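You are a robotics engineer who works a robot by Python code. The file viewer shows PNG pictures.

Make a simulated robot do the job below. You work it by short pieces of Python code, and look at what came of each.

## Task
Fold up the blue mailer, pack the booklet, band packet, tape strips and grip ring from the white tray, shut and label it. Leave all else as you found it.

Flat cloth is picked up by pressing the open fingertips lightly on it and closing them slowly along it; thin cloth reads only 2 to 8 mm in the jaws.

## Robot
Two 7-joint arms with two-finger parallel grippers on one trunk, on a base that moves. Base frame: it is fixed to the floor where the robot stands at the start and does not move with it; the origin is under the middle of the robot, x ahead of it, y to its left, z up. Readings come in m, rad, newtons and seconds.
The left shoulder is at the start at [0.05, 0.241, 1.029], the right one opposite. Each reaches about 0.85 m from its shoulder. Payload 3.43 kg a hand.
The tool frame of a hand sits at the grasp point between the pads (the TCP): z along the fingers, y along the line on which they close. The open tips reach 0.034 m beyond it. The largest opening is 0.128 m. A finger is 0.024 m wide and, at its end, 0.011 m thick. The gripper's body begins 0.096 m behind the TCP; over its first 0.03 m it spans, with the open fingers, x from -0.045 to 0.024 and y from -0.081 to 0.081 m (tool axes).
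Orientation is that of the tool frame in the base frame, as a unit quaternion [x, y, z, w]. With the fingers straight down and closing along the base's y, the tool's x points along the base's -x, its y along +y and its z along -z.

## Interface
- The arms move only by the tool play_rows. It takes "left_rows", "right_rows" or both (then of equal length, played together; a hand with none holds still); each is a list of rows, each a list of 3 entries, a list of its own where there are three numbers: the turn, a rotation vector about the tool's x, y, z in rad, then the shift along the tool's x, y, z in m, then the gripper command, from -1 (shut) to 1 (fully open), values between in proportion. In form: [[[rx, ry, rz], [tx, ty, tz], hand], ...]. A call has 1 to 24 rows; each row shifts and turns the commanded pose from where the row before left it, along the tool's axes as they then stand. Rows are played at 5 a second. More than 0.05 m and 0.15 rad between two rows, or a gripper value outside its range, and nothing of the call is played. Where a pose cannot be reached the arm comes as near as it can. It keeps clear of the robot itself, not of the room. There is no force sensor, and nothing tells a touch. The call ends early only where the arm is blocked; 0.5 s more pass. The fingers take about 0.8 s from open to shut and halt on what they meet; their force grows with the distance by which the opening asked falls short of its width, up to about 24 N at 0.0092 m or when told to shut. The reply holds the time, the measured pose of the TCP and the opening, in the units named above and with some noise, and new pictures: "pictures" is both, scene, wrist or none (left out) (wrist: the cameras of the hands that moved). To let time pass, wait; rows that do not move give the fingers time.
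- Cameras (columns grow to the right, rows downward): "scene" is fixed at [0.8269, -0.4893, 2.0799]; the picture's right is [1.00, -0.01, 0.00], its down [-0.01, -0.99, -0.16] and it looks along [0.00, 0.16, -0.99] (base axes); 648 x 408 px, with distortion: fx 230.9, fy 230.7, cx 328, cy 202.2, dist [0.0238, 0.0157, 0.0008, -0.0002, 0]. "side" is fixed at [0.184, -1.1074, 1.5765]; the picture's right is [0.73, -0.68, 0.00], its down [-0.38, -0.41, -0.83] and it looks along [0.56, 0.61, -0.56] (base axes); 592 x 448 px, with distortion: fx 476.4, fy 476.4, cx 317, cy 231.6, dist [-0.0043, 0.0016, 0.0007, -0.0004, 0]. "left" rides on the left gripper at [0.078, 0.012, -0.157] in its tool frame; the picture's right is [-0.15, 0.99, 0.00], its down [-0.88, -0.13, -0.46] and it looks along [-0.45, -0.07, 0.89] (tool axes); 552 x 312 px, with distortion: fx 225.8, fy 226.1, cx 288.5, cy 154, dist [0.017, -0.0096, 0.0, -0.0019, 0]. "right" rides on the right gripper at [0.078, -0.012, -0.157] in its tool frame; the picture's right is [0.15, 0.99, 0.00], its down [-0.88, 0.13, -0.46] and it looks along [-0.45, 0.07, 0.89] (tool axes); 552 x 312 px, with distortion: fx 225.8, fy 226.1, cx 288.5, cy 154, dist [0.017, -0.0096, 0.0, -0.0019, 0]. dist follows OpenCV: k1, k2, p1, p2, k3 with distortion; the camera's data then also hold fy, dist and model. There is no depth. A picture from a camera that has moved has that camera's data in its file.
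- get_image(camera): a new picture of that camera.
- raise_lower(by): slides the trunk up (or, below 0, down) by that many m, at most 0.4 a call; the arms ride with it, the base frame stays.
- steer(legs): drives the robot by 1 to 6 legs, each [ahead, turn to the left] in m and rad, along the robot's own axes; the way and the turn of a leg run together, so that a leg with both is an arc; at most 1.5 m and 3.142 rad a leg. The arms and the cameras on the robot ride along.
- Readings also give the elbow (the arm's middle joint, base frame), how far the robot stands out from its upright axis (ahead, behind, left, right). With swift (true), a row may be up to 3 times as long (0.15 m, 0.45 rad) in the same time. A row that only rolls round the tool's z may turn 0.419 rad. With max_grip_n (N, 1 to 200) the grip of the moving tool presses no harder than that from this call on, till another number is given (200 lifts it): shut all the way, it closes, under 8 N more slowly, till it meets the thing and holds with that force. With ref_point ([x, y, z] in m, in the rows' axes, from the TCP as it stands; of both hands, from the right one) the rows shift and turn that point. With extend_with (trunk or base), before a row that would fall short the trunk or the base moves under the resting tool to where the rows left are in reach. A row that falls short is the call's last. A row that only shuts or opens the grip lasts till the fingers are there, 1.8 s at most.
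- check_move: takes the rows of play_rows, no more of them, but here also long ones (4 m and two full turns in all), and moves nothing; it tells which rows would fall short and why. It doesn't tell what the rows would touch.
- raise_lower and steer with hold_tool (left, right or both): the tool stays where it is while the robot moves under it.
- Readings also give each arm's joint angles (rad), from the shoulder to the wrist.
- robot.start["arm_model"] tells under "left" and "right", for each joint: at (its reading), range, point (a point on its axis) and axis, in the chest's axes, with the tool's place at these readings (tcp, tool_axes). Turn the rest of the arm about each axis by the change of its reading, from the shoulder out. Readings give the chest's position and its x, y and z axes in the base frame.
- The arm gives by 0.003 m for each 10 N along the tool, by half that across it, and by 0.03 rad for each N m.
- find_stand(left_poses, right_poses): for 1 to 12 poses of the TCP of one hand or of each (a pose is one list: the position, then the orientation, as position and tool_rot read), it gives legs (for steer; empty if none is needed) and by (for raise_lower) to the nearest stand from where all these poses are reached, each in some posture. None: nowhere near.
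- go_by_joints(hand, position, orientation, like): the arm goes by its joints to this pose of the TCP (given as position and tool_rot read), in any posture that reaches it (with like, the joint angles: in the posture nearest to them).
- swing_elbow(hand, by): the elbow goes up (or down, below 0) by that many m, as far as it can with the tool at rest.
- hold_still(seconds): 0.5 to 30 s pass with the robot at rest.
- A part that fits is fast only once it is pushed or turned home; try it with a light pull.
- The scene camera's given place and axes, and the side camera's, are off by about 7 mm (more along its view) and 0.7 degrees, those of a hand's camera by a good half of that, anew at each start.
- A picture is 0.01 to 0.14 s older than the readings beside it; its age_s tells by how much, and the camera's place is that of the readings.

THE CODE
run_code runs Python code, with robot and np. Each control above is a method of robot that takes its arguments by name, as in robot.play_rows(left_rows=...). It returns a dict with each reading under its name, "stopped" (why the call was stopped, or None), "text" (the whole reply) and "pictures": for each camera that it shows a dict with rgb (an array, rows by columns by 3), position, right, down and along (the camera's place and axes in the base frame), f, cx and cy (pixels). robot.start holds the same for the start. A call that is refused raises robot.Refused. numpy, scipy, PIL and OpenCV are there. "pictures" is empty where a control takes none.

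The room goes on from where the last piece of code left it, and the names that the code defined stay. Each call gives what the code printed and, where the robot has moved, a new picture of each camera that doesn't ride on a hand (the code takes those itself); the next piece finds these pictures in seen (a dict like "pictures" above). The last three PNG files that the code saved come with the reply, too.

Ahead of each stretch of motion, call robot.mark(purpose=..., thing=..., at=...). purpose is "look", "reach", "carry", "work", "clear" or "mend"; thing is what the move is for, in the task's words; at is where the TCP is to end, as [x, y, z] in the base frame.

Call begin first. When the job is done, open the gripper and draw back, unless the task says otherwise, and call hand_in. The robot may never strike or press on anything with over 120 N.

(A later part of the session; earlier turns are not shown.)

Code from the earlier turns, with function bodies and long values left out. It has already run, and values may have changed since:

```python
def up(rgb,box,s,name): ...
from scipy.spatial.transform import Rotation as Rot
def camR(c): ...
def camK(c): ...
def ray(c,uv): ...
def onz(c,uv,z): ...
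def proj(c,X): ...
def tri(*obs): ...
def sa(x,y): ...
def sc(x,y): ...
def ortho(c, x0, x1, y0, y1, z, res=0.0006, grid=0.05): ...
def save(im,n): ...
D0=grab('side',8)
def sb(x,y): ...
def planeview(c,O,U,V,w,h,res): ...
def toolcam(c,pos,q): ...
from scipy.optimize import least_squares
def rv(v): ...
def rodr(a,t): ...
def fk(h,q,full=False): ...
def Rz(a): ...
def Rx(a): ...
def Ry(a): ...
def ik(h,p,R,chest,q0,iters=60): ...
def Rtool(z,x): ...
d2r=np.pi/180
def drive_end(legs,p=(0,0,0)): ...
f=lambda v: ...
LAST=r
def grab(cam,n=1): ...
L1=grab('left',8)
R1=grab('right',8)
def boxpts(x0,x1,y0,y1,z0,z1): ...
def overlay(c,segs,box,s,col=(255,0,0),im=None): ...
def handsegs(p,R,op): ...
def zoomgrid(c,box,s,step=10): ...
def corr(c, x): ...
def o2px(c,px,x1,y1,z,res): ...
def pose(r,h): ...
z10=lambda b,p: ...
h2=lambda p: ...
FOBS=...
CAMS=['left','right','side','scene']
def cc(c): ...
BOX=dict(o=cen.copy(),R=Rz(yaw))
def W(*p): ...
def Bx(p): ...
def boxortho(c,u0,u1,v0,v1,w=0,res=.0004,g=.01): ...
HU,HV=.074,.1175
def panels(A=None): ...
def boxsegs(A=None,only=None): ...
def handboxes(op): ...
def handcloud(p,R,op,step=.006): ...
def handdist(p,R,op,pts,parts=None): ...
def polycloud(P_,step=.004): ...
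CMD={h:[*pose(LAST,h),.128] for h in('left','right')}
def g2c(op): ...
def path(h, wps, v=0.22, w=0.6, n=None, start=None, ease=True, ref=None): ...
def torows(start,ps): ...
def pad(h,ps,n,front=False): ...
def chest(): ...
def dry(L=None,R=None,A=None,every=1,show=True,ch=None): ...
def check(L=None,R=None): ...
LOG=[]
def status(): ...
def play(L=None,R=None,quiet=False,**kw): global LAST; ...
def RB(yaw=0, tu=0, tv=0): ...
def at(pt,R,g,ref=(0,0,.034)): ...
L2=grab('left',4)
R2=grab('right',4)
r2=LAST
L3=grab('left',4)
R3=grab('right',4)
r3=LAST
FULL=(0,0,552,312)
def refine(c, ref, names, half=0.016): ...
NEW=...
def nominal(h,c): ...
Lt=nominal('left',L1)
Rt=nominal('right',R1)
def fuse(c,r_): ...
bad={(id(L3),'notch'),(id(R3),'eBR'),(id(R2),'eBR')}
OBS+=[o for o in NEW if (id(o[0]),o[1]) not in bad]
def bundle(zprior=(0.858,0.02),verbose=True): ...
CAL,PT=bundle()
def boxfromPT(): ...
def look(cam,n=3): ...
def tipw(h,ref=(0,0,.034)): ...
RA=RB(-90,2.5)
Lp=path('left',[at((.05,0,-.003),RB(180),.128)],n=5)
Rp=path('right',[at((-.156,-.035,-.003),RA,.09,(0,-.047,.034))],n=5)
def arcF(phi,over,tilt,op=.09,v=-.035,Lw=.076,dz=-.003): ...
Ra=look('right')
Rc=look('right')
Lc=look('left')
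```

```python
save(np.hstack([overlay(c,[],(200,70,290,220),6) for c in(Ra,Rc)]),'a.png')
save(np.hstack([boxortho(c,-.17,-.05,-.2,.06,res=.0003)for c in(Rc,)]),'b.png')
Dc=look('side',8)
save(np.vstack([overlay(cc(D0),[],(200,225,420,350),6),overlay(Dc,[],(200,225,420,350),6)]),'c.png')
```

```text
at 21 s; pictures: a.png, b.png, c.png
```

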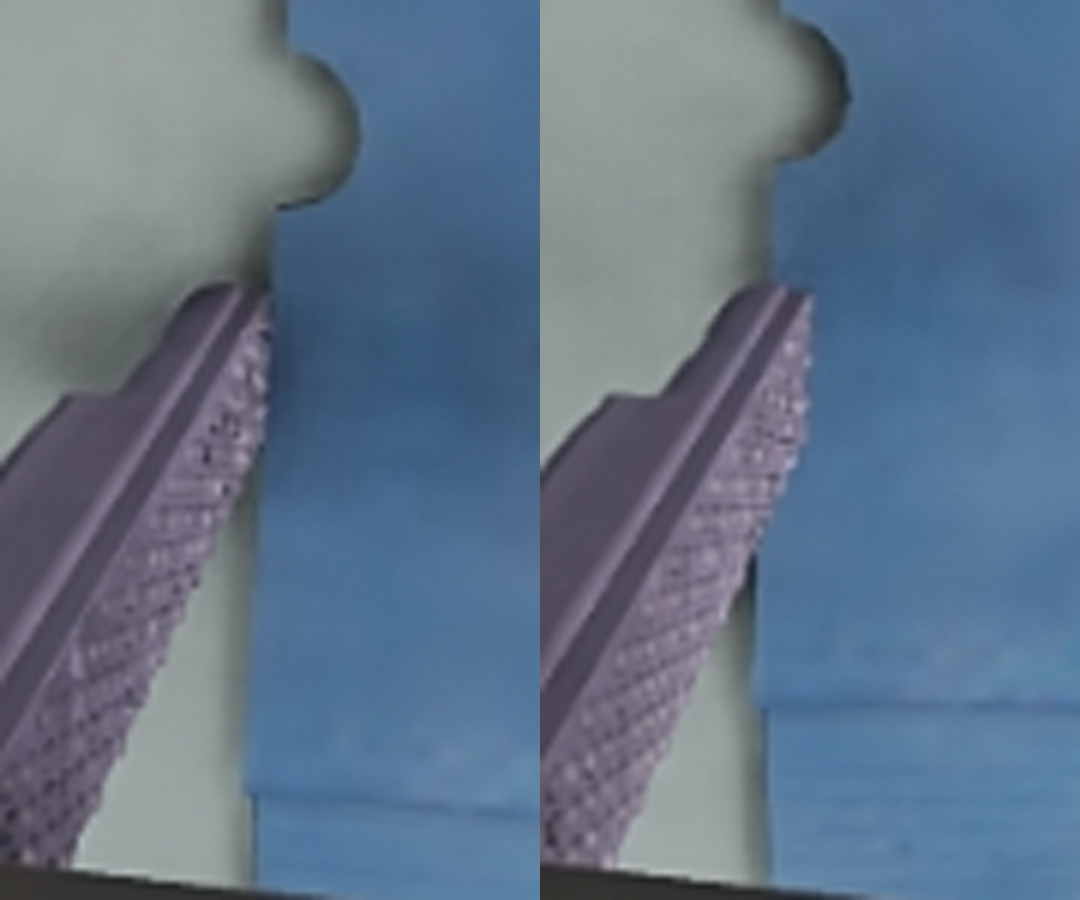

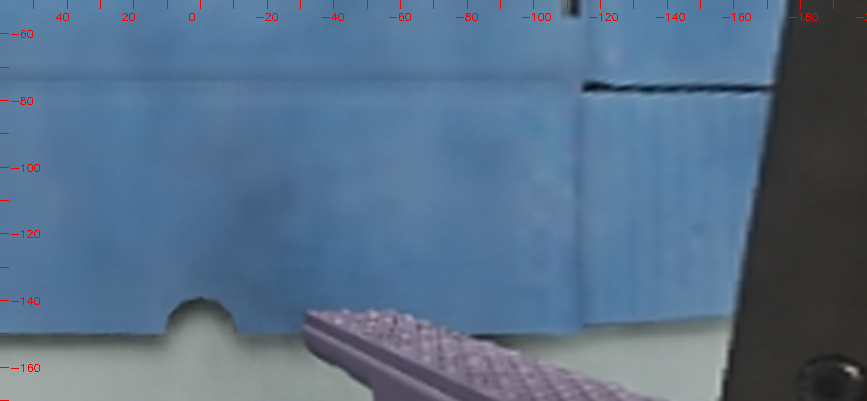

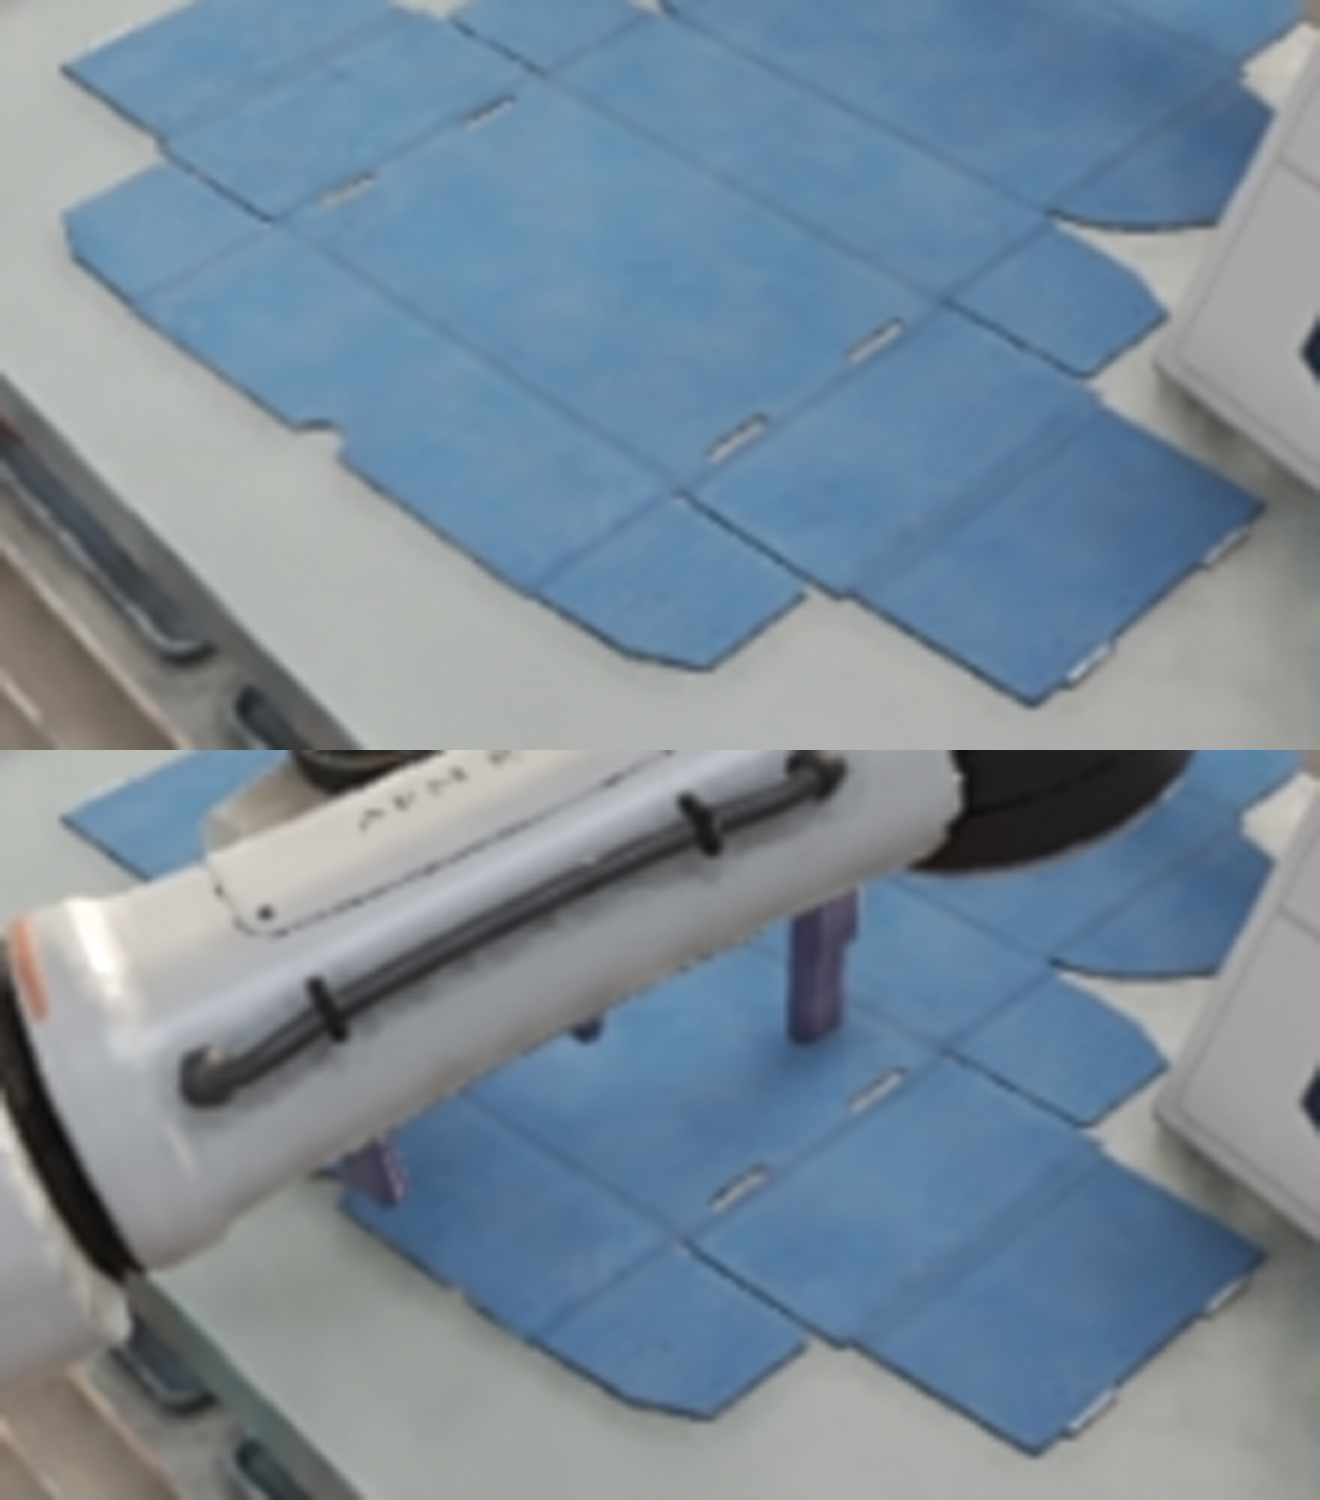

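```python
robot.mark(purpose='mend',thing='blue mailer front wall',at=arcF(6,.005,1.3,.1)[0].tolist())
Rp=path('right',[at((-.154,-.035,.006),RB(-90,2),.10,(0,-.05,.034)),at((-.155,-.035,-.0035),RB(-90,1.3),.10,(0,-.05,.034))],n=5)
Rp+=path('right',[arcF(0,.005,1.3,.1,dz=-.0035)],n=3,start=Rp[-1])
Lp=path('left',[at((.05,0,-.0045),RB(180),.128)],n=2)
play(Lp,Rp,max_grip_n=3)
print(tipw('right',(0,-LAST['right_opening']/2,.034)))
Ra=look('right')
save(overlay(Ra,boxsegs(),(180,60,400,230),5),'a.png')
```

```text
t 22.4
  left uvw [51.097   0.6214 33.0291] err(box,mm) [1.1 0.6 3.5] rot [ 0.    -0.004 -0.001] open 0.1277
  right uvw [-98.3849 -34.3632  34.4291] err(box,mm) [-2.6  0.6  2.8] rot [0.001 0.001 0.   ] open 0.1006
[-147.9515  -34.3471   -0.6315]
at 22 s; pictures: scene, side, a.png
```

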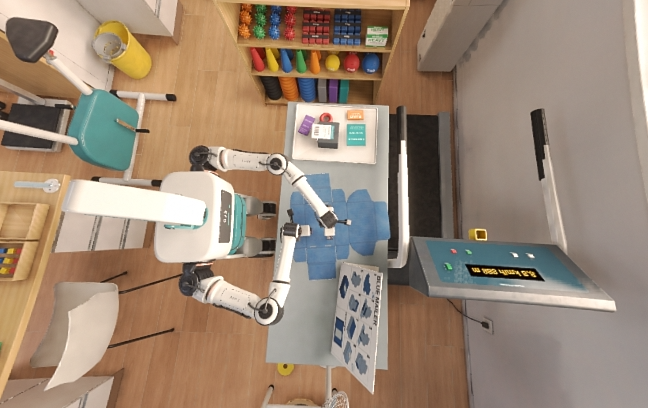

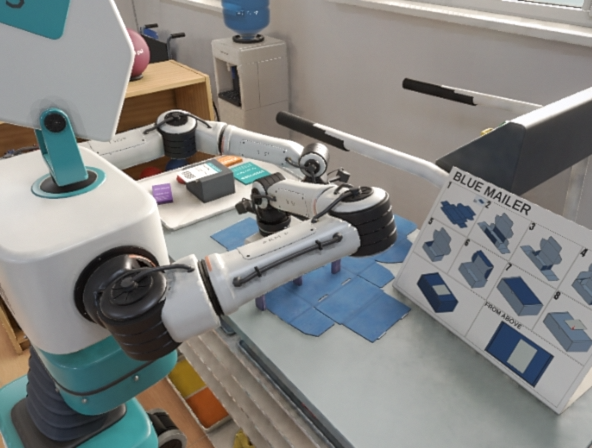

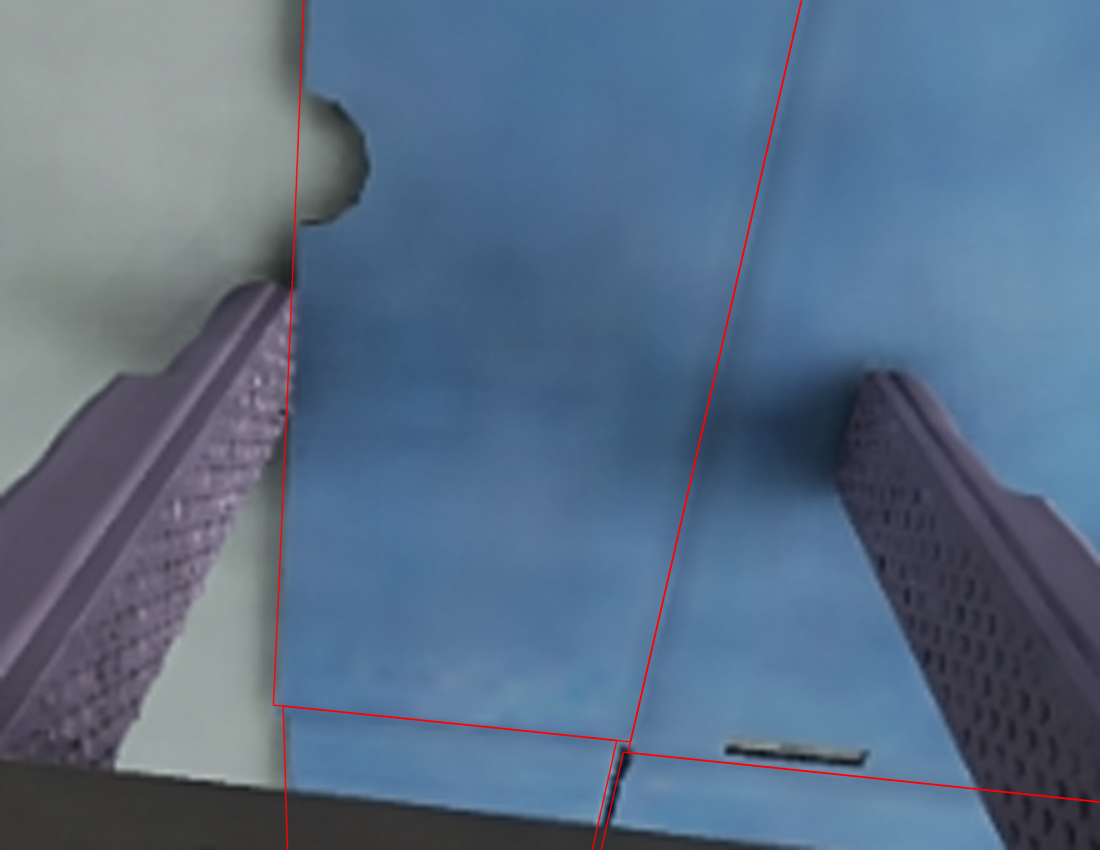

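```python
for t,cmd,r in LOG:
    cp=np.array(r['chest position']);cR=Rot.from_matrix(np.array(r['chest axes']).T).as_matrix()
    for h in('left','right'):
        p,R=fk(h,r[h+'_joint angles']);p=cp+cR@p;R=cR@R;p2,R2=pose(r,h);o=r[h+'_opening']
        print(t,h,'fk-cmd',np.round((p-cmd[h][0])@BOX['R']*1e3,1),np.round(Rot.from_matrix(R@cmd[h][1].T).as_rotvec(),3),'rd-cmd',np.round((p2-cmd[h][0])@BOX['R']*1e3,1),np.round(Rot.from_matrix(R2@cmd[h][1].T).as_rotvec(),3),'tipsFK',np.round([Bx(p+R@[0,s*o/2,.034])[2]*1e3 for s in(-1,1)],1),'tipsRD',np.round([Bx(p2+R2@[0,s*o/2,.034])[2]*1e3 for s in(-1,1)],1),r['chest position'])
for h,t in(('left',Lt),('right',Rt)):
    c=grab(h,1);R=camR(c).T@camR(t);p=c['position']-R@t['position'];o=LAST[h+'_opening'];print(h,np.round((p-CMD[h][0])@BOX['R']*1e3,1),np.round([Bx(p+R@[0,s*o/2,.034])[2]*1e3 for s in(-1,1)],1))
```

```text
13.9 left fk-cmd [ 2.2 -0.2 -2.5] [-0.003  0.008  0.005] rd-cmd [ 0.9  0.3 -1.2] [-0.002  0.007  0.005] tipsFK [116.9 117.9] tipsRD [118.3 119.2] [0.2673, -0.402, 1.1603]
13.9 right fk-cmd [ 1.1 -0.2 -1.2] [-0.008  0.001 -0.005] rd-cmd [ 0.  -1.4 -0.3] [-0.006  0.002 -0.007] tipsFK [141.4 143.1] tipsRD [142.4 144.1] [0.2673, -0.402, 1.1603]
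17.3 left fk-cmd [ 1.3  0.2 -1.4] [ 0.     0.002 -0.001] rd-cmd [-0.1 -1.1 -1. ] [ 0.002  0.004 -0.001] tipsFK [16.2 16.1] tipsRD [16.7 16.4] [0.2673, -0.402, 1.1603]
17.3 right fk-cmd [ 1.9  0.2 -0.2] [ 0.004 -0.004 -0.003] rd-cmd [2.1 0.5 0.7] [ 0.004  0.001 -0.002] tipsFK [17.1 21.6] tipsRD [18.2 22.2] [0.2673, -0.402, 1.1603]
18.6 left fk-cmd [1.5 0.5 3. ] [ 0.001 -0.001 -0.003] rd-cmd [1.  0.7 2.1] [-0.002 -0.002 -0.003] tipsFK [ 0.  -0.1] tipsRD [-1.  -0.7] [0.2668, -0.402, 1.1605]
18.6 right fk-cmd [ 1.2  0.3 -0. ] [ 0.004 -0.002 -0.002] rd-cmd [0.1 0.5 0.7] [ 0.004 -0.004 -0.001] tipsFK [-3.   1.1] tipsRD [-2.4  1.9] [0.2668, -0.402, 1.1605]
19.2 left fk-cmd [1.3 0.6 2.3] [ 0.001 -0.    -0.002] rd-cmd [1.  0.7 2. ] [ 0.    -0.004 -0.003] tipsFK [-0.6 -0.8] tipsRD [-1. -1.] [0.2668, -0.4017, 1.1606]
19.2 right fk-cmd [-0.2  0.4  0.1] [ 0.002  0.006 -0.003] rd-cmd [-1.8  0.8  1.1] [ 0.003  0.006 -0.003] tipsFK [-3.1  0.3] tipsRD [-2.2  1.3] [0.2668, -0.4017, 1.1606]
20.6 left fk-cmd [2.1 0.6 3.1] [ 0.001 -0.002 -0.001] rd-cmd [1.2 0.6 2. ] [ 0.    -0.004 -0.001] tipsFK [0.2 0.1] tipsRD [-1. -1.] [0.2671, -0.4017, 1.1606]
20.6 right fk-cmd [ 1.   0.3 -0.5] [-0.003  0.001 -0.003] rd-cmd [0.9 0.3 0.7] [-0.001  0.    -0.002] tipsFK [22.5 38. ] tipsRD [23.7 39.3] [0.2671, -0.4017, 1.1606]
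22.4 left fk-cmd [1.8 1.6 4.8] [ 0.002 -0.004 -0.001] rd-cmd [1.1 0.6 3.5] [ 0.    -0.004 -0.001] tipsFK [0.5 0.2] tipsRD [-1. -1.] [0.2655, -0.4016, 1.1609]
22.4 right fk-cmd [-2.9  0.9  1.8] [ 0.    -0.001  0.   ] rd-cmd [-2.6  0.6  2.8] [0.001 0.001 0.   ] tipsFK [-1.8  0.6] tipsRD [-0.6  1.5] [0.2655, -0.4016, 1.1609]
left [ 0.6 -0.8  3.7] [-0.8 -0.9]
right [-4.1  0.2  2.5] [-1.   1.3]
at 22 s; pictures: none, as the robot has not moved
```

```python
robot.mark(purpose='work',thing='blue mailer front wall',at=arcF(7,.005,1.3,.1)[0].tolist())
play(R=path('right',[arcF(7,.0055,1.3,.1,dz=-.002)],n=3))
print(tipw('right',(0,-LAST['right_opening']/2,.034)),LAST['chest position'])
Rb=look('right')
save(overlay(Rb,boxsegs(dict(F=7)),(180,60,400,230),5),'a.png')
```

```text
t 23.5
  left uvw [50.8171  0.9403 34.9291] err(box,mm) [0.8 0.9 5.4] rot [ 0.    -0.002  0.001] open 0.1277
  right uvw [-97.9313 -35.0942  42.4291] err(box,mm) [-3.2 -0.1  0. ] rot [-0.001  0.006  0.   ] open 0.1011
[-147.8976  -35.1221    7.577 ] [0.266, -0.4017, 1.1609]
at 23 s; pictures: scene, side, a.png
```

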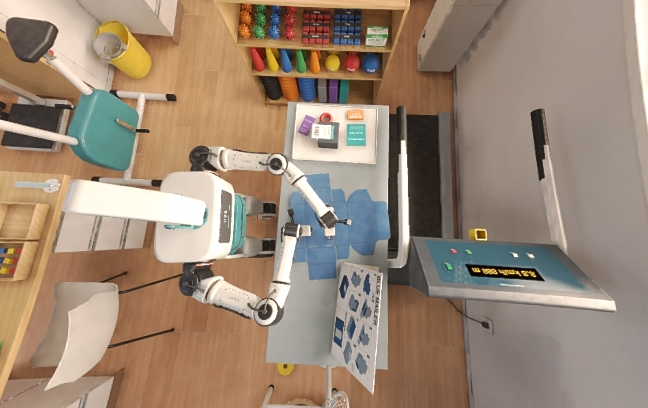

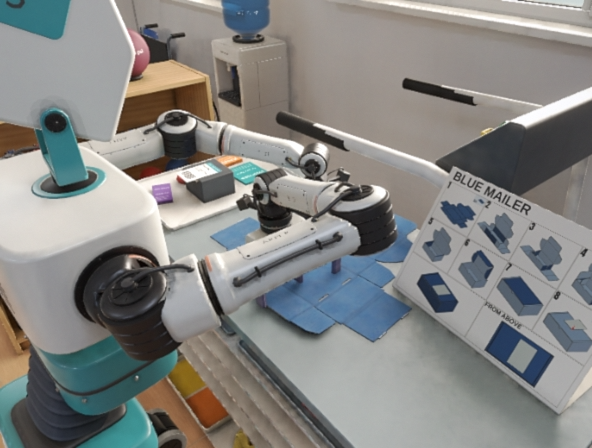

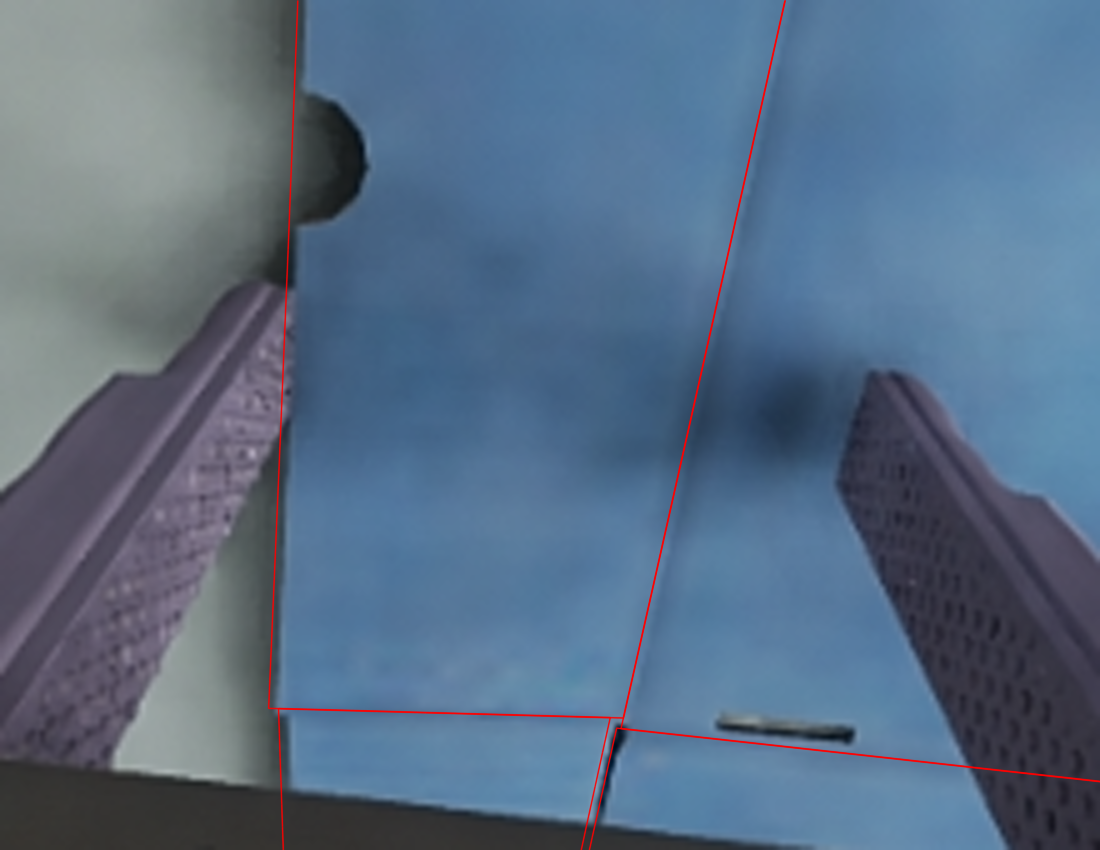

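```python
def tipA(u,w,tilt,op,v=-.035): return at((u,v,w),RB(-90,tilt),op,(0,-op/2,.034))
A1=path('right',[arcF(p,.0055,t,.1,dz=-.002) for p,t in((14,3),(21,6),(28,10),(35,15))],n=7,ref=(0,-.05,.034),ease=False)
A2=path('right',[tipA(-.115,.046,26,.1),tipA(-.095,.046,36,.08),tipA(-.075,.046,43,.06),tipA(-.057,.044,48,.06)],n=10,start=A1[-1],ease=False)
def wallang(ps):
    def f(i):
        t=Bx(ps[i][0]+ps[i][1]@[0,-ps[i][2]/2,.034]);return dict(F=np.degrees(np.arctan2(t[2]+.002,-(t[0]+HU)))+2)
    return f
dry(R=A1+A2,A=wallang(A1+A2),every=2);print(check(R=A1+A2))
robot.mark(purpose='work',thing='blue mailer front wall',at=A2[-1][0].tolist())
play(R=A1)
Rb=look('right')
save(overlay(Rb,boxsegs(dict(F=35)),FULL,2),'a.png')
```

```text
0 | r ik 0/0.00 mg0.62(j4) z19 card203 F:-4 | hh 24
 2 | r ik 0/0.00 mg0.57(j4) z29 card204 F:-3 | hh 31
 4 | r ik 0/0.00 mg0.51(j4) z36 card207 F:-1 | hh 37
 6 | r ik 0/0.00 mg0.46(j4) z41 card210 F:-0 | hh 36
 8 | r ik 0/0.00 mg0.39(j4) z45 card213 F:-0 | hh 34
10 | r ik 0/0.00 mg0.31(j4) z43 card216 F:1 | hh 33
12 | r ik 0/0.00 mg0.24(j4) z42 card220 F:3 | hh 37
14 | r ik 0/0.00 mg0.20(j4) z41 card220 F:2 | hh 42
16 | r ik 0/0.00 mg0.20(j4) z38 card212 F:1 | hh 32
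every row is in reach
STOPPED stopped in row 6 (left hand): the arm was blocked; the commanded pose is now the measured one time: 25.1
left_position: [0.8184, -0.4059, 0.8972]
left_tool_rot: [0.999, 0.034, -0.001, 0.0]
left_opening: 0.128
left_joint angles: [1.656, -0.052, -1.857, 0.902, -1.319, 1.4, 0.962]
left_elbow: [0.6213, -0.1859, 1.181]
right_position: [0.6757, -0.4507, 0.9377]
right_tool_rot: [0.682, 0.726, 0.06, 0.058]
right_opening: 0.1001
right_joint angles: [1.904, 0.408, -1.887, 1.981, -1.527, 1.281, -0.065]
right_elbow: [0.6033, -0.7387, 1.2484]
right joints allow a turn about the tool's z of: [3.491, -2.793]
trunk travel left (down, up): [-0.33, 0.071]
robot x, y, heading: [0.2699, -0.4052, 0.027]
stands out: [0.653, 0.28, 0.294, 0.409]
chest position: [0.2664, -0.4022, 1.1593]
chest axes: [[0.9997, 0.0249, 0.0005], [-0.0249, 0.9997, 0.0], [-0.0005, 0.0, 1.0]]
stopped in row 6 (left hand): the arm was blocked; the commanded pose is now the measured one
  left uvw [50.7238  1.0465 34.9291] err(box,mm) [0.7 1.  5.4] rot [-0.     0.002  0.003] open 0.128
  right uvw [-94.5799 -34.4099  75.4291] err(box,mm) [ -3.3   0.6 -11.9] rot [-0.008  0.094 -0.003] open 0.1001
Traceback (most recent call last):
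  File "code23", line 11, in <module>
    play(R=A1)
    ~~~~^^^^^^
  File "code13", line 109, in play
    print('STOPPED',r['stopped'],r['text']);status();raise RuntimeError('stopped')
                                                     ^^^^^^^^^^^^^^^^^^^^^^^^^^^^^
RuntimeError: stopped
at 25 s; pictures: scene, side
```

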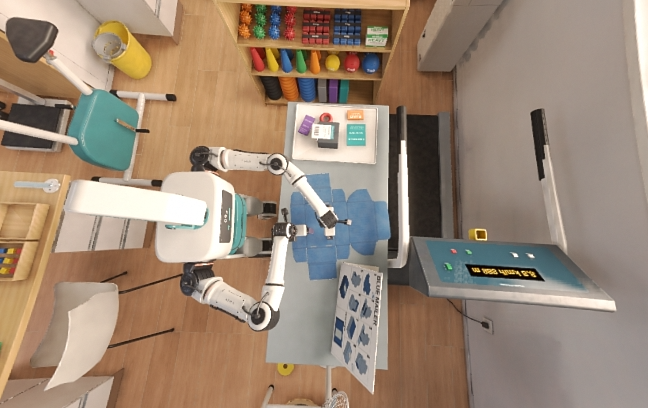

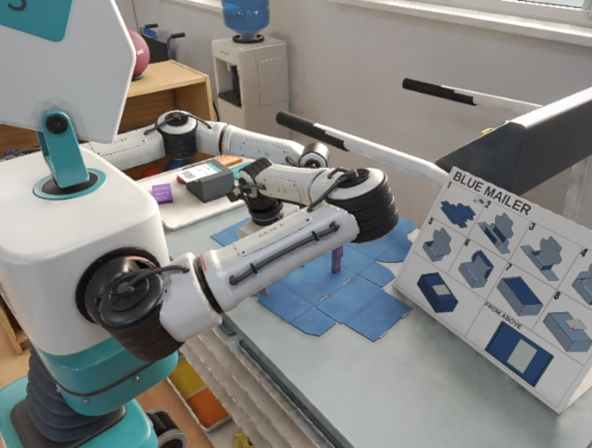

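```python
def resync(hs=('left','right')):
    for h in hs: CMD[h]=[*pose(LAST,h),CMD[h][2]]
resync()
Rb=look('right');print(tipw('right',(0,-LAST['right_opening']/2,.034)))
save(overlay(Rb,boxsegs(),FULL,2),'a.png')
```

```text
[-138.2758  -34.3967   33.5762]
at 25 s; pictures: a.png
```

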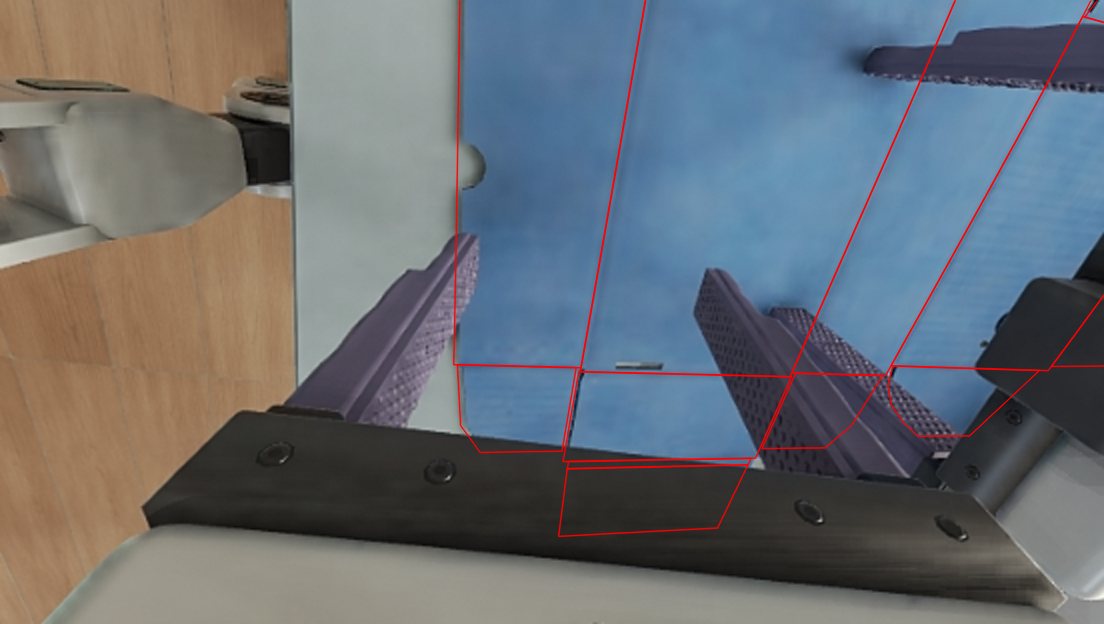

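```python
Lb=look('left')
save(boxortho(Rb,-.22,.1,-.2,.1,res=.0003),'a.png')
save(boxortho(Lb,-.09,.17,-.22,.22,res=.0004),'b.png')
def est(h):
    # three estimates of the TCP: reading, picture, joints
    t=Lt if h=='left' else Rt;c=grab(h,1);R=camR(c).T@camR(t);p=c['position']-R@t['position'];p2,R2=pose(LAST,h)
    cp,cR=chest();p3,R3=fk(h,LAST[h+'_joint angles']);p3=cp+cR@p3;R3=cR@R3
    return np.mean([p,p2,p3],0),Rot.from_matrix([R,R2,R3]).mean().as_matrix()
for h in CMD:
    p,R=est(h);print(h,Bx(p)*1e3,Bx(CMD[h][0])*1e3,Rot.from_matrix(R@CMD[h][1].T).as_rotvec())
```

```text
left [50.3685  0.0028 34.6867] [50.7238  1.0465 34.9291] [-0.0005 -0.0003 -0.0006]
right [-93.6552 -34.392   74.9809] [-94.5799 -34.4099  75.4291] [-0.0014  0.     -0.0008]
at 25 s; pictures: a.png, b.png
```

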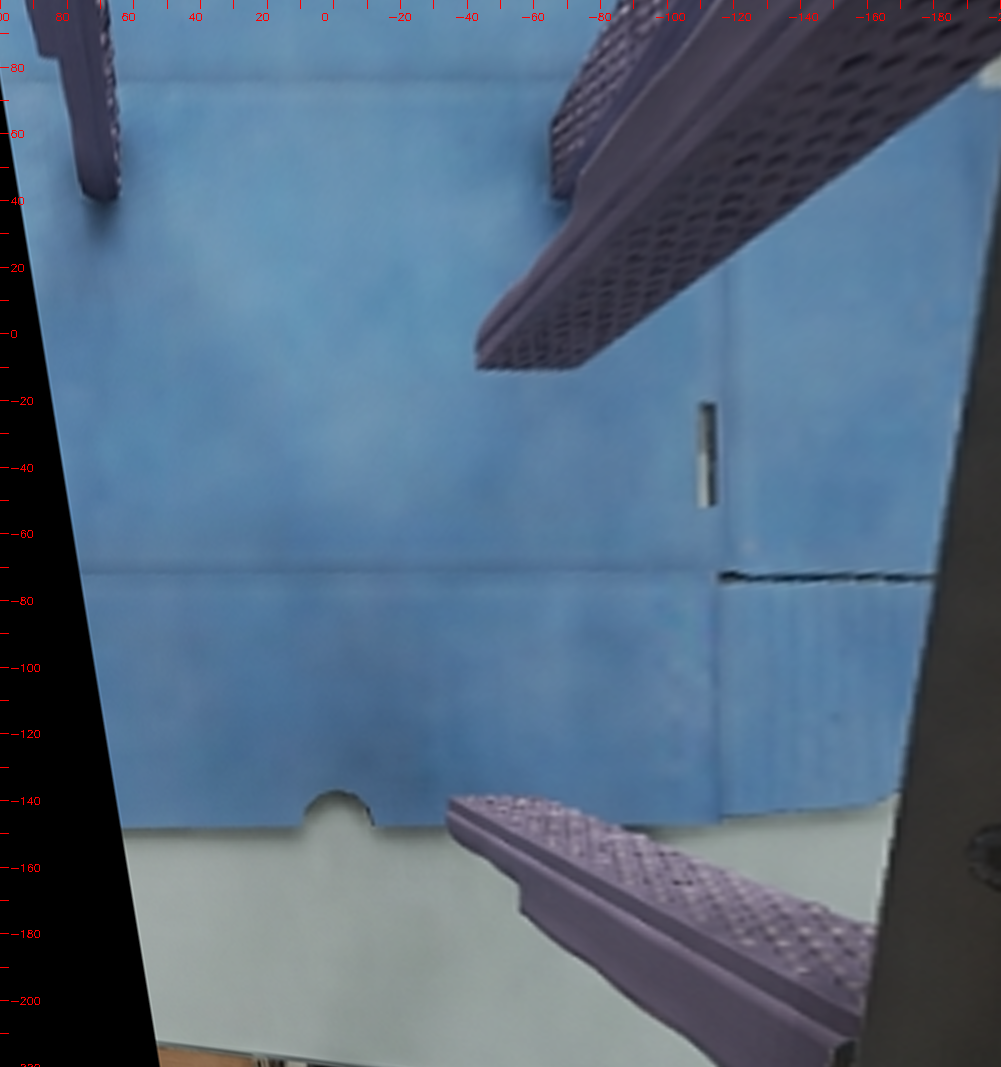

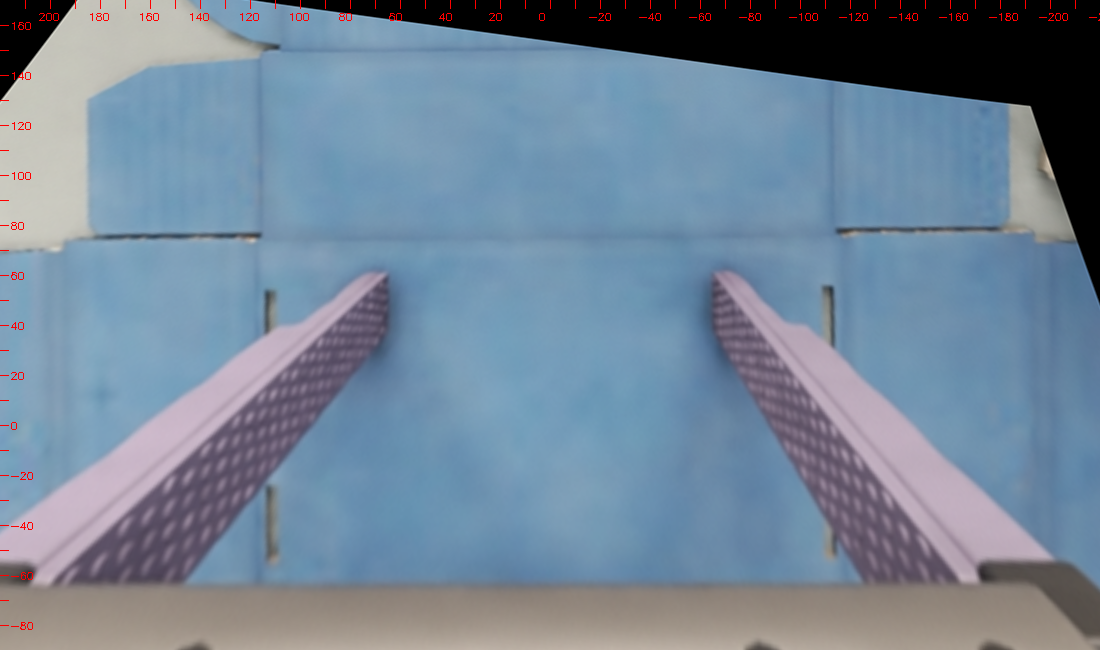

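```python
for h in CMD: CMD[h]=[*est(h),CMD[h][2]]
def movebox(du,dv,dyaw):
    BOX['o']=W(du,dv,0);BOX['R']=BOX['R']@Rz(dyaw*d2r)
movebox(.0018,-.0003,.35)
def arcF(phi,over,tilt,op=.1,v=-.035):
    r_=.076-over
    return at((-HU-r_*np.cos(phi*d2r),v,r_*np.sin(phi*d2r)-.0025),RB(-90,tilt),op,(0,-op/2,.034))
robot.mark(purpose='mend',thing='blue mailer front wall',at=arcF(0,.005,2)[0].tolist())
Rp=path('right',[tipA(-.153,.012,4,.1),tipA(-.154,-.0036,2,.1)],n=6,ref=(0,-.05,.034))
Rp+=path('right',[tipA(-.1445,-.0036,2,.1)],n=3,start=Rp[-1])
Lp=path('left',[[CMD['left'][0]-[0,0,.003],CMD['left'][1],.128]],n=2)
play(Lp,Rp,max_grip_n=4.5)
print(tipw('right',(0,-LAST['right_opening']/2,.034)),LAST['chest position'])
```

```text
t 27.0
  left uvw [48.8314  1.0547 34.8291] err(box,mm) [0.3 1.  3.1] rot [ 0.001 -0.006  0.001] open 0.128
  right uvw [-99.4215 -35.3241  32.8291] err(box,mm) [-3.7 -0.3  0.7] rot [-0.     0.008  0.001] open 0.1004
[-148.6886  -35.367    -2.5092] [0.2651, -0.4022, 1.1583]
at 27 s; pictures: scene, side
```

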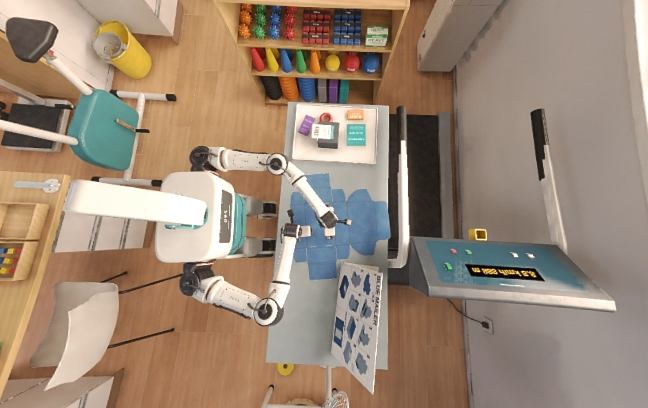

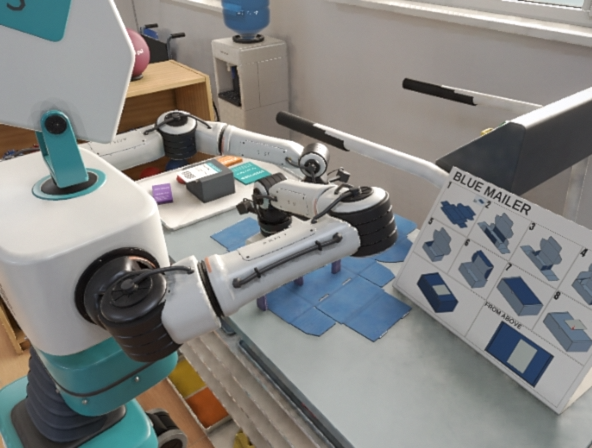

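```python
robot.mark(purpose='work',thing='blue mailer front wall',at=arcF(25,.0055,6)[0].tolist())
play(R=path('right',[arcF(p,.0058,t) for p,t in((6,2),(12,3),(18,4),(25,6))],n=5,ref=(0,-.05,.034),ease=False))
print(tipw('right',(0,-LAST['right_opening']/2,.034)),LAST['chest position'])
Rb=look('right')
save(overlay(Rb,boxsegs(dict(F=25)),FULL,2),'a.png')
```

```text
t 28.5
  left uvw [49.922  -0.5266 34.4291] err(box,mm) [ 1.4 -0.5  2.7] rot [ 0.001 -0.006  0.001] open 0.1278
  right uvw [-91.4705 -34.8868  66.1291] err(box,mm) [-0.   0.1 -0.1] rot [ 0.003 -0.001  0.001] open 0.0999
[-137.5303  -34.8276   27.0204] [0.2658, -0.4014, 1.1582]
at 28 s; pictures: scene, side, a.png
```

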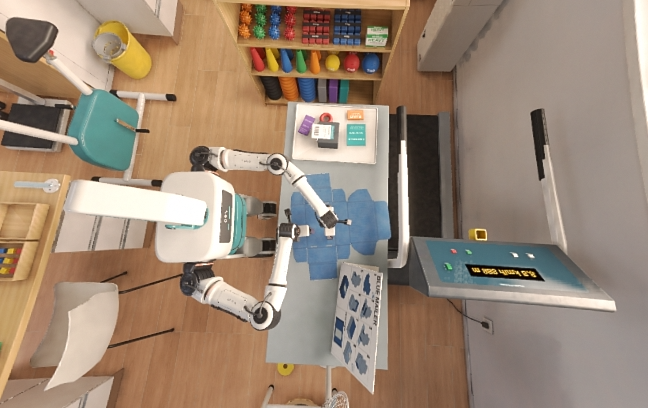

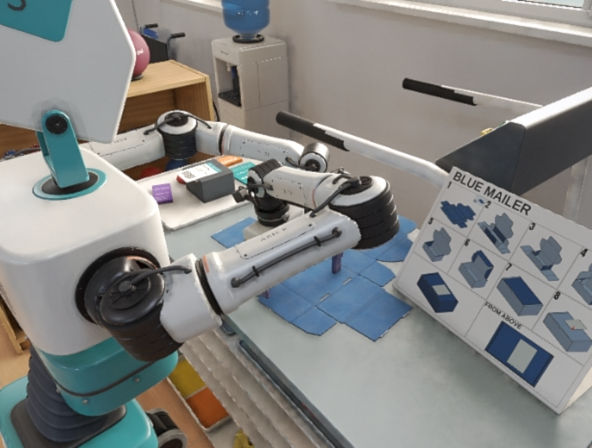

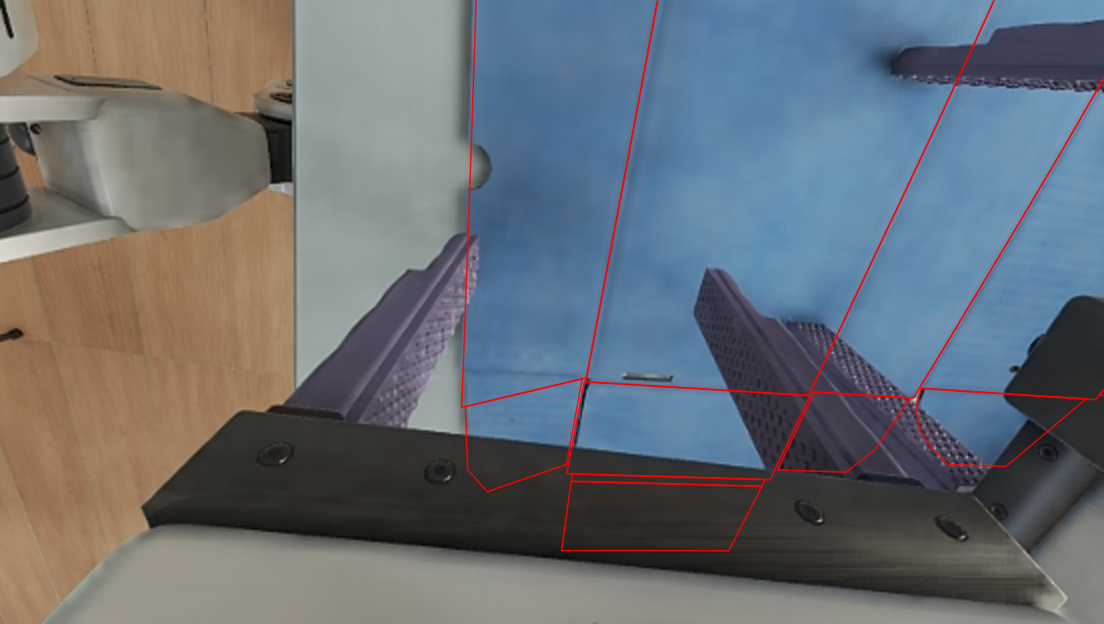

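```python
def ride(before):
    # carry the commanded poses along with the base
    x0,y0,t0=before;x1,y1,t1=LAST['robot x, y, heading'];Q=Rz(t1-t0)
    for h in CMD: CMD[h]=[np.array([x1,y1,0])+Q@(CMD[h][0]-[x0,y0,0]),Q@CMD[h][1],CMD[h][2]]
b0=LAST['robot x, y, heading'];pl0=pose(LAST,'left')
robot.mark(purpose='work',thing='blue mailer',at=(CMD['left'][0]+[-.10,0,0]).tolist())
LAST=robot.steer(legs=[[-.10,0]]);print(LAST['text']);ride(b0);status()
pl1=pose(LAST,'left');dq=pl1[1]@pl0[1].T;dy=Rot.from_matrix(dq).as_rotvec()[2]
BOX['o']=np.r_[(pl1[0]+Rz(dy)@(BOX['o']-pl0[0]))[:2],BOX['o'][2]];BOX['R']=Rz(dy)@BOX['R']
Rb=look('right');Lb=look('left')
save(np.vstack([overlay(c,boxsegs(),FULL,2) for c in(Lb,Rb)]),'a.png')
```

```text
time: 29.8
left_position: [0.7173, -0.4097, 0.8974]
left_tool_rot: [0.999, 0.032, 0.0, 0.0]
left_opening: 0.1278
left_joint angles: [1.656, -0.052, -1.857, 0.909, -1.319, 1.398, 0.965]
left_elbow: [0.5197, -0.1875, 1.1798]
right_position: [0.5802, -0.4547, 0.9289]
right_tool_rot: [0.68, 0.732, 0.04, 0.035]
right_opening: 0.0999
right_joint angles: [1.859, 0.414, -1.874, 1.922, -1.487, 1.292, -0.148]
right_elbow: [0.506, -0.7471, 1.2344]
trunk travel left (down, up): [-0.33, 0.071]
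robot x, y, heading: [0.1679, -0.4051, 0.024]
stands out: [0.651, 0.28, 0.294, 0.41]
chest position: [0.1657, -0.4032, 1.1589]
chest axes: [[0.9997, 0.0249, 0.0013], [-0.0249, 0.9997, -0.0001], [-0.0013, 0.0001, 1.0]]
  left uvw [-52.1838   4.4263  35.1291] err(box,mm) [ 1.  -1.3  3.4] rot [ 0.001 -0.002 -0.   ] open 0.1278
  right uvw [-192.1297  -30.7385   66.6291] err(box,mm) [ 1.2 -1.8  0.4] rot [ 0.003 -0.001  0.006] open 0.0999
at 30 s; pictures: scene, side, a.png
```

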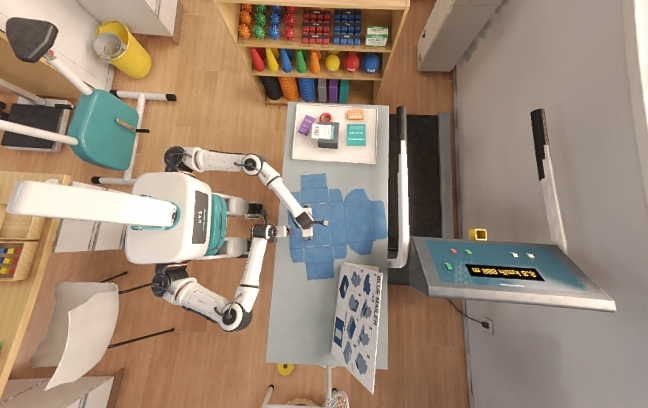

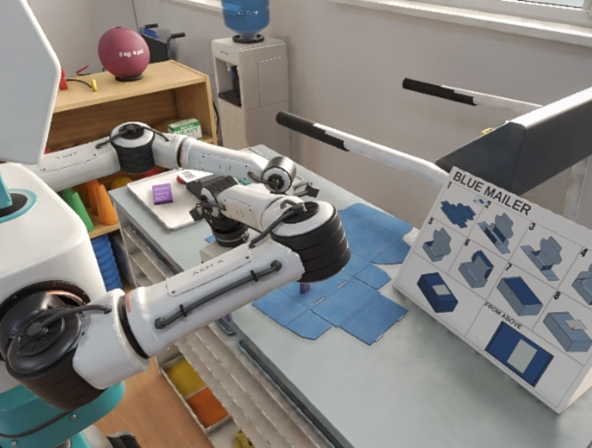

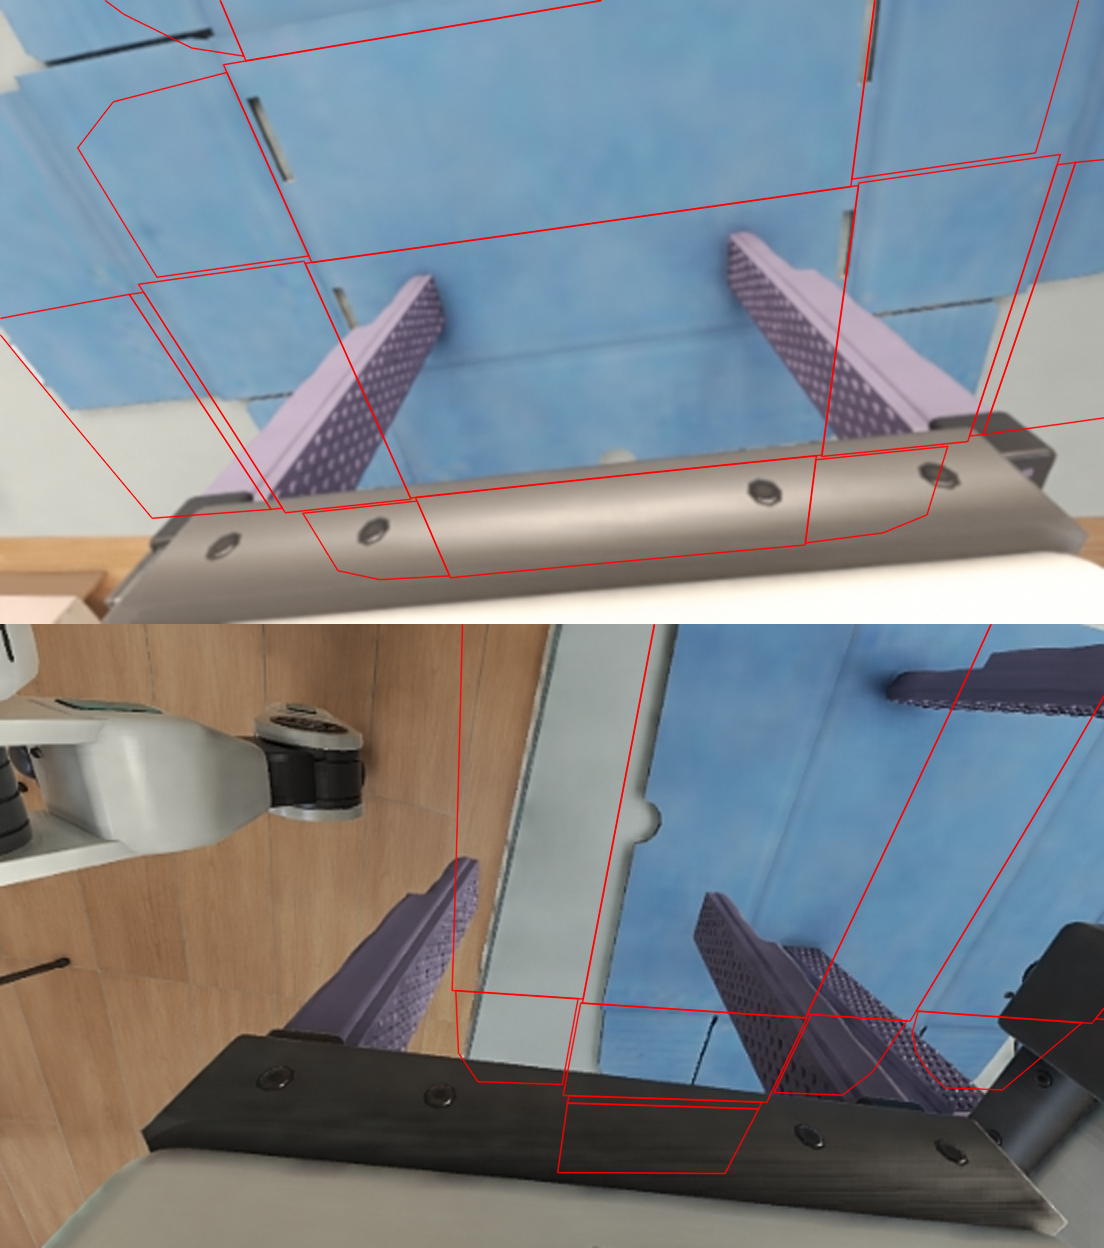

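```python
REF=cc(L1);REFBOX=None
FEAT={k:np.r_[v,0] for k,v in dict(slotLF=(.0385,.1114),slotLN=(-.0395,.1114),slotRF=(.0385,-.1114),slotRN=(-.0395,-.1114)).items()}
def fitbox(obs,verbose=True):
    # obs: (camera, point in the box frame, pixel); refits the box's place on the table
    o0=BOX['o'].copy();R0=BOX['R'].copy()
    def res(x): return np.concatenate([proj(c,o0+[x[0],x[1],0]+Rz(x[2])@R0@np.array(X,float))[0]-uv for c,X,uv in obs])
    s=least_squares(res,np.zeros(3),x_scale=[.001,.001,.01]);x=s.x
    BOX['o']=o0+[x[0],x[1],0];BOX['R']=Rz(x[2])@R0
    if verbose: print('box',BOX['o'],'yaw',np.degrees(np.arctan2(BOX['R'][1,0],BOX['R'][0,0])),'res px',np.round(s.fun,1))
fitbox([(Lb,FEAT['slotLF'],h2((270,139))),(Lb,(-.075,-.194,0),h2((996,298))),(Lb,(.075,.1175,0),h2((210,35))),(Lb,(-.068,.274,0),h2((72,409))),(Rb,(-.1399,0,0),h2((661,821-624))),(Rb,(-.075,-.1175,0),h2((715,1017-624)))])
save(np.vstack([overlay(c,boxsegs(),FULL,2) for c in(Lb,Rb)]),'a.png')
for h in CMD: print(h,Bx(est(h)[0])*1e3,Bx(CMD[h][0])*1e3)
pL=CMD['left'][0].copy();RL=CMD['left'][1]
robot.mark(purpose='mend',thing='blue mailer',at=(pL+[-.016,0,-.002]).tolist())
play(L=path('left',[[pL+[0,0,-.002],RL,.128]],n=1)+path('left',[[pL+[-.016,0,-.002],RL,.128]],n=3,start=[pL+[0,0,-.002],RL,.128]))
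Rc=look('right')
save(overlay(Rc,boxsegs(),FULL,2),'b.png')
```

```text
box [ 0.7523 -0.4082  0.8623] yaw 4.009198733265212 res px [-0.3  1.8  9.8  1.1 -2.4  0.6 -3.8 -0.9 -2.4 -3.4 -1.3 -1.9]
left [-35.2292   0.9253  34.841 ] [-35.9784   2.2188  31.6867]
right [-175.0482  -34.0335   66.3376] [-176.0684  -32.5067   66.208 ]
t 31.0
  left uvw [-47.9309   1.9634  34.1291] err(box,mm) [ 4.  -1.4  4.4] rot [ 0.001 -0.008  0.002] open 0.1276
  right uvw [-174.7807  -34.3566   66.2291] err(box,mm) [ 1.3 -1.8  0. ] rot [0.002 0.    0.006] open 0.0999
at 31 s; pictures: scene, side, a.png, b.png
```

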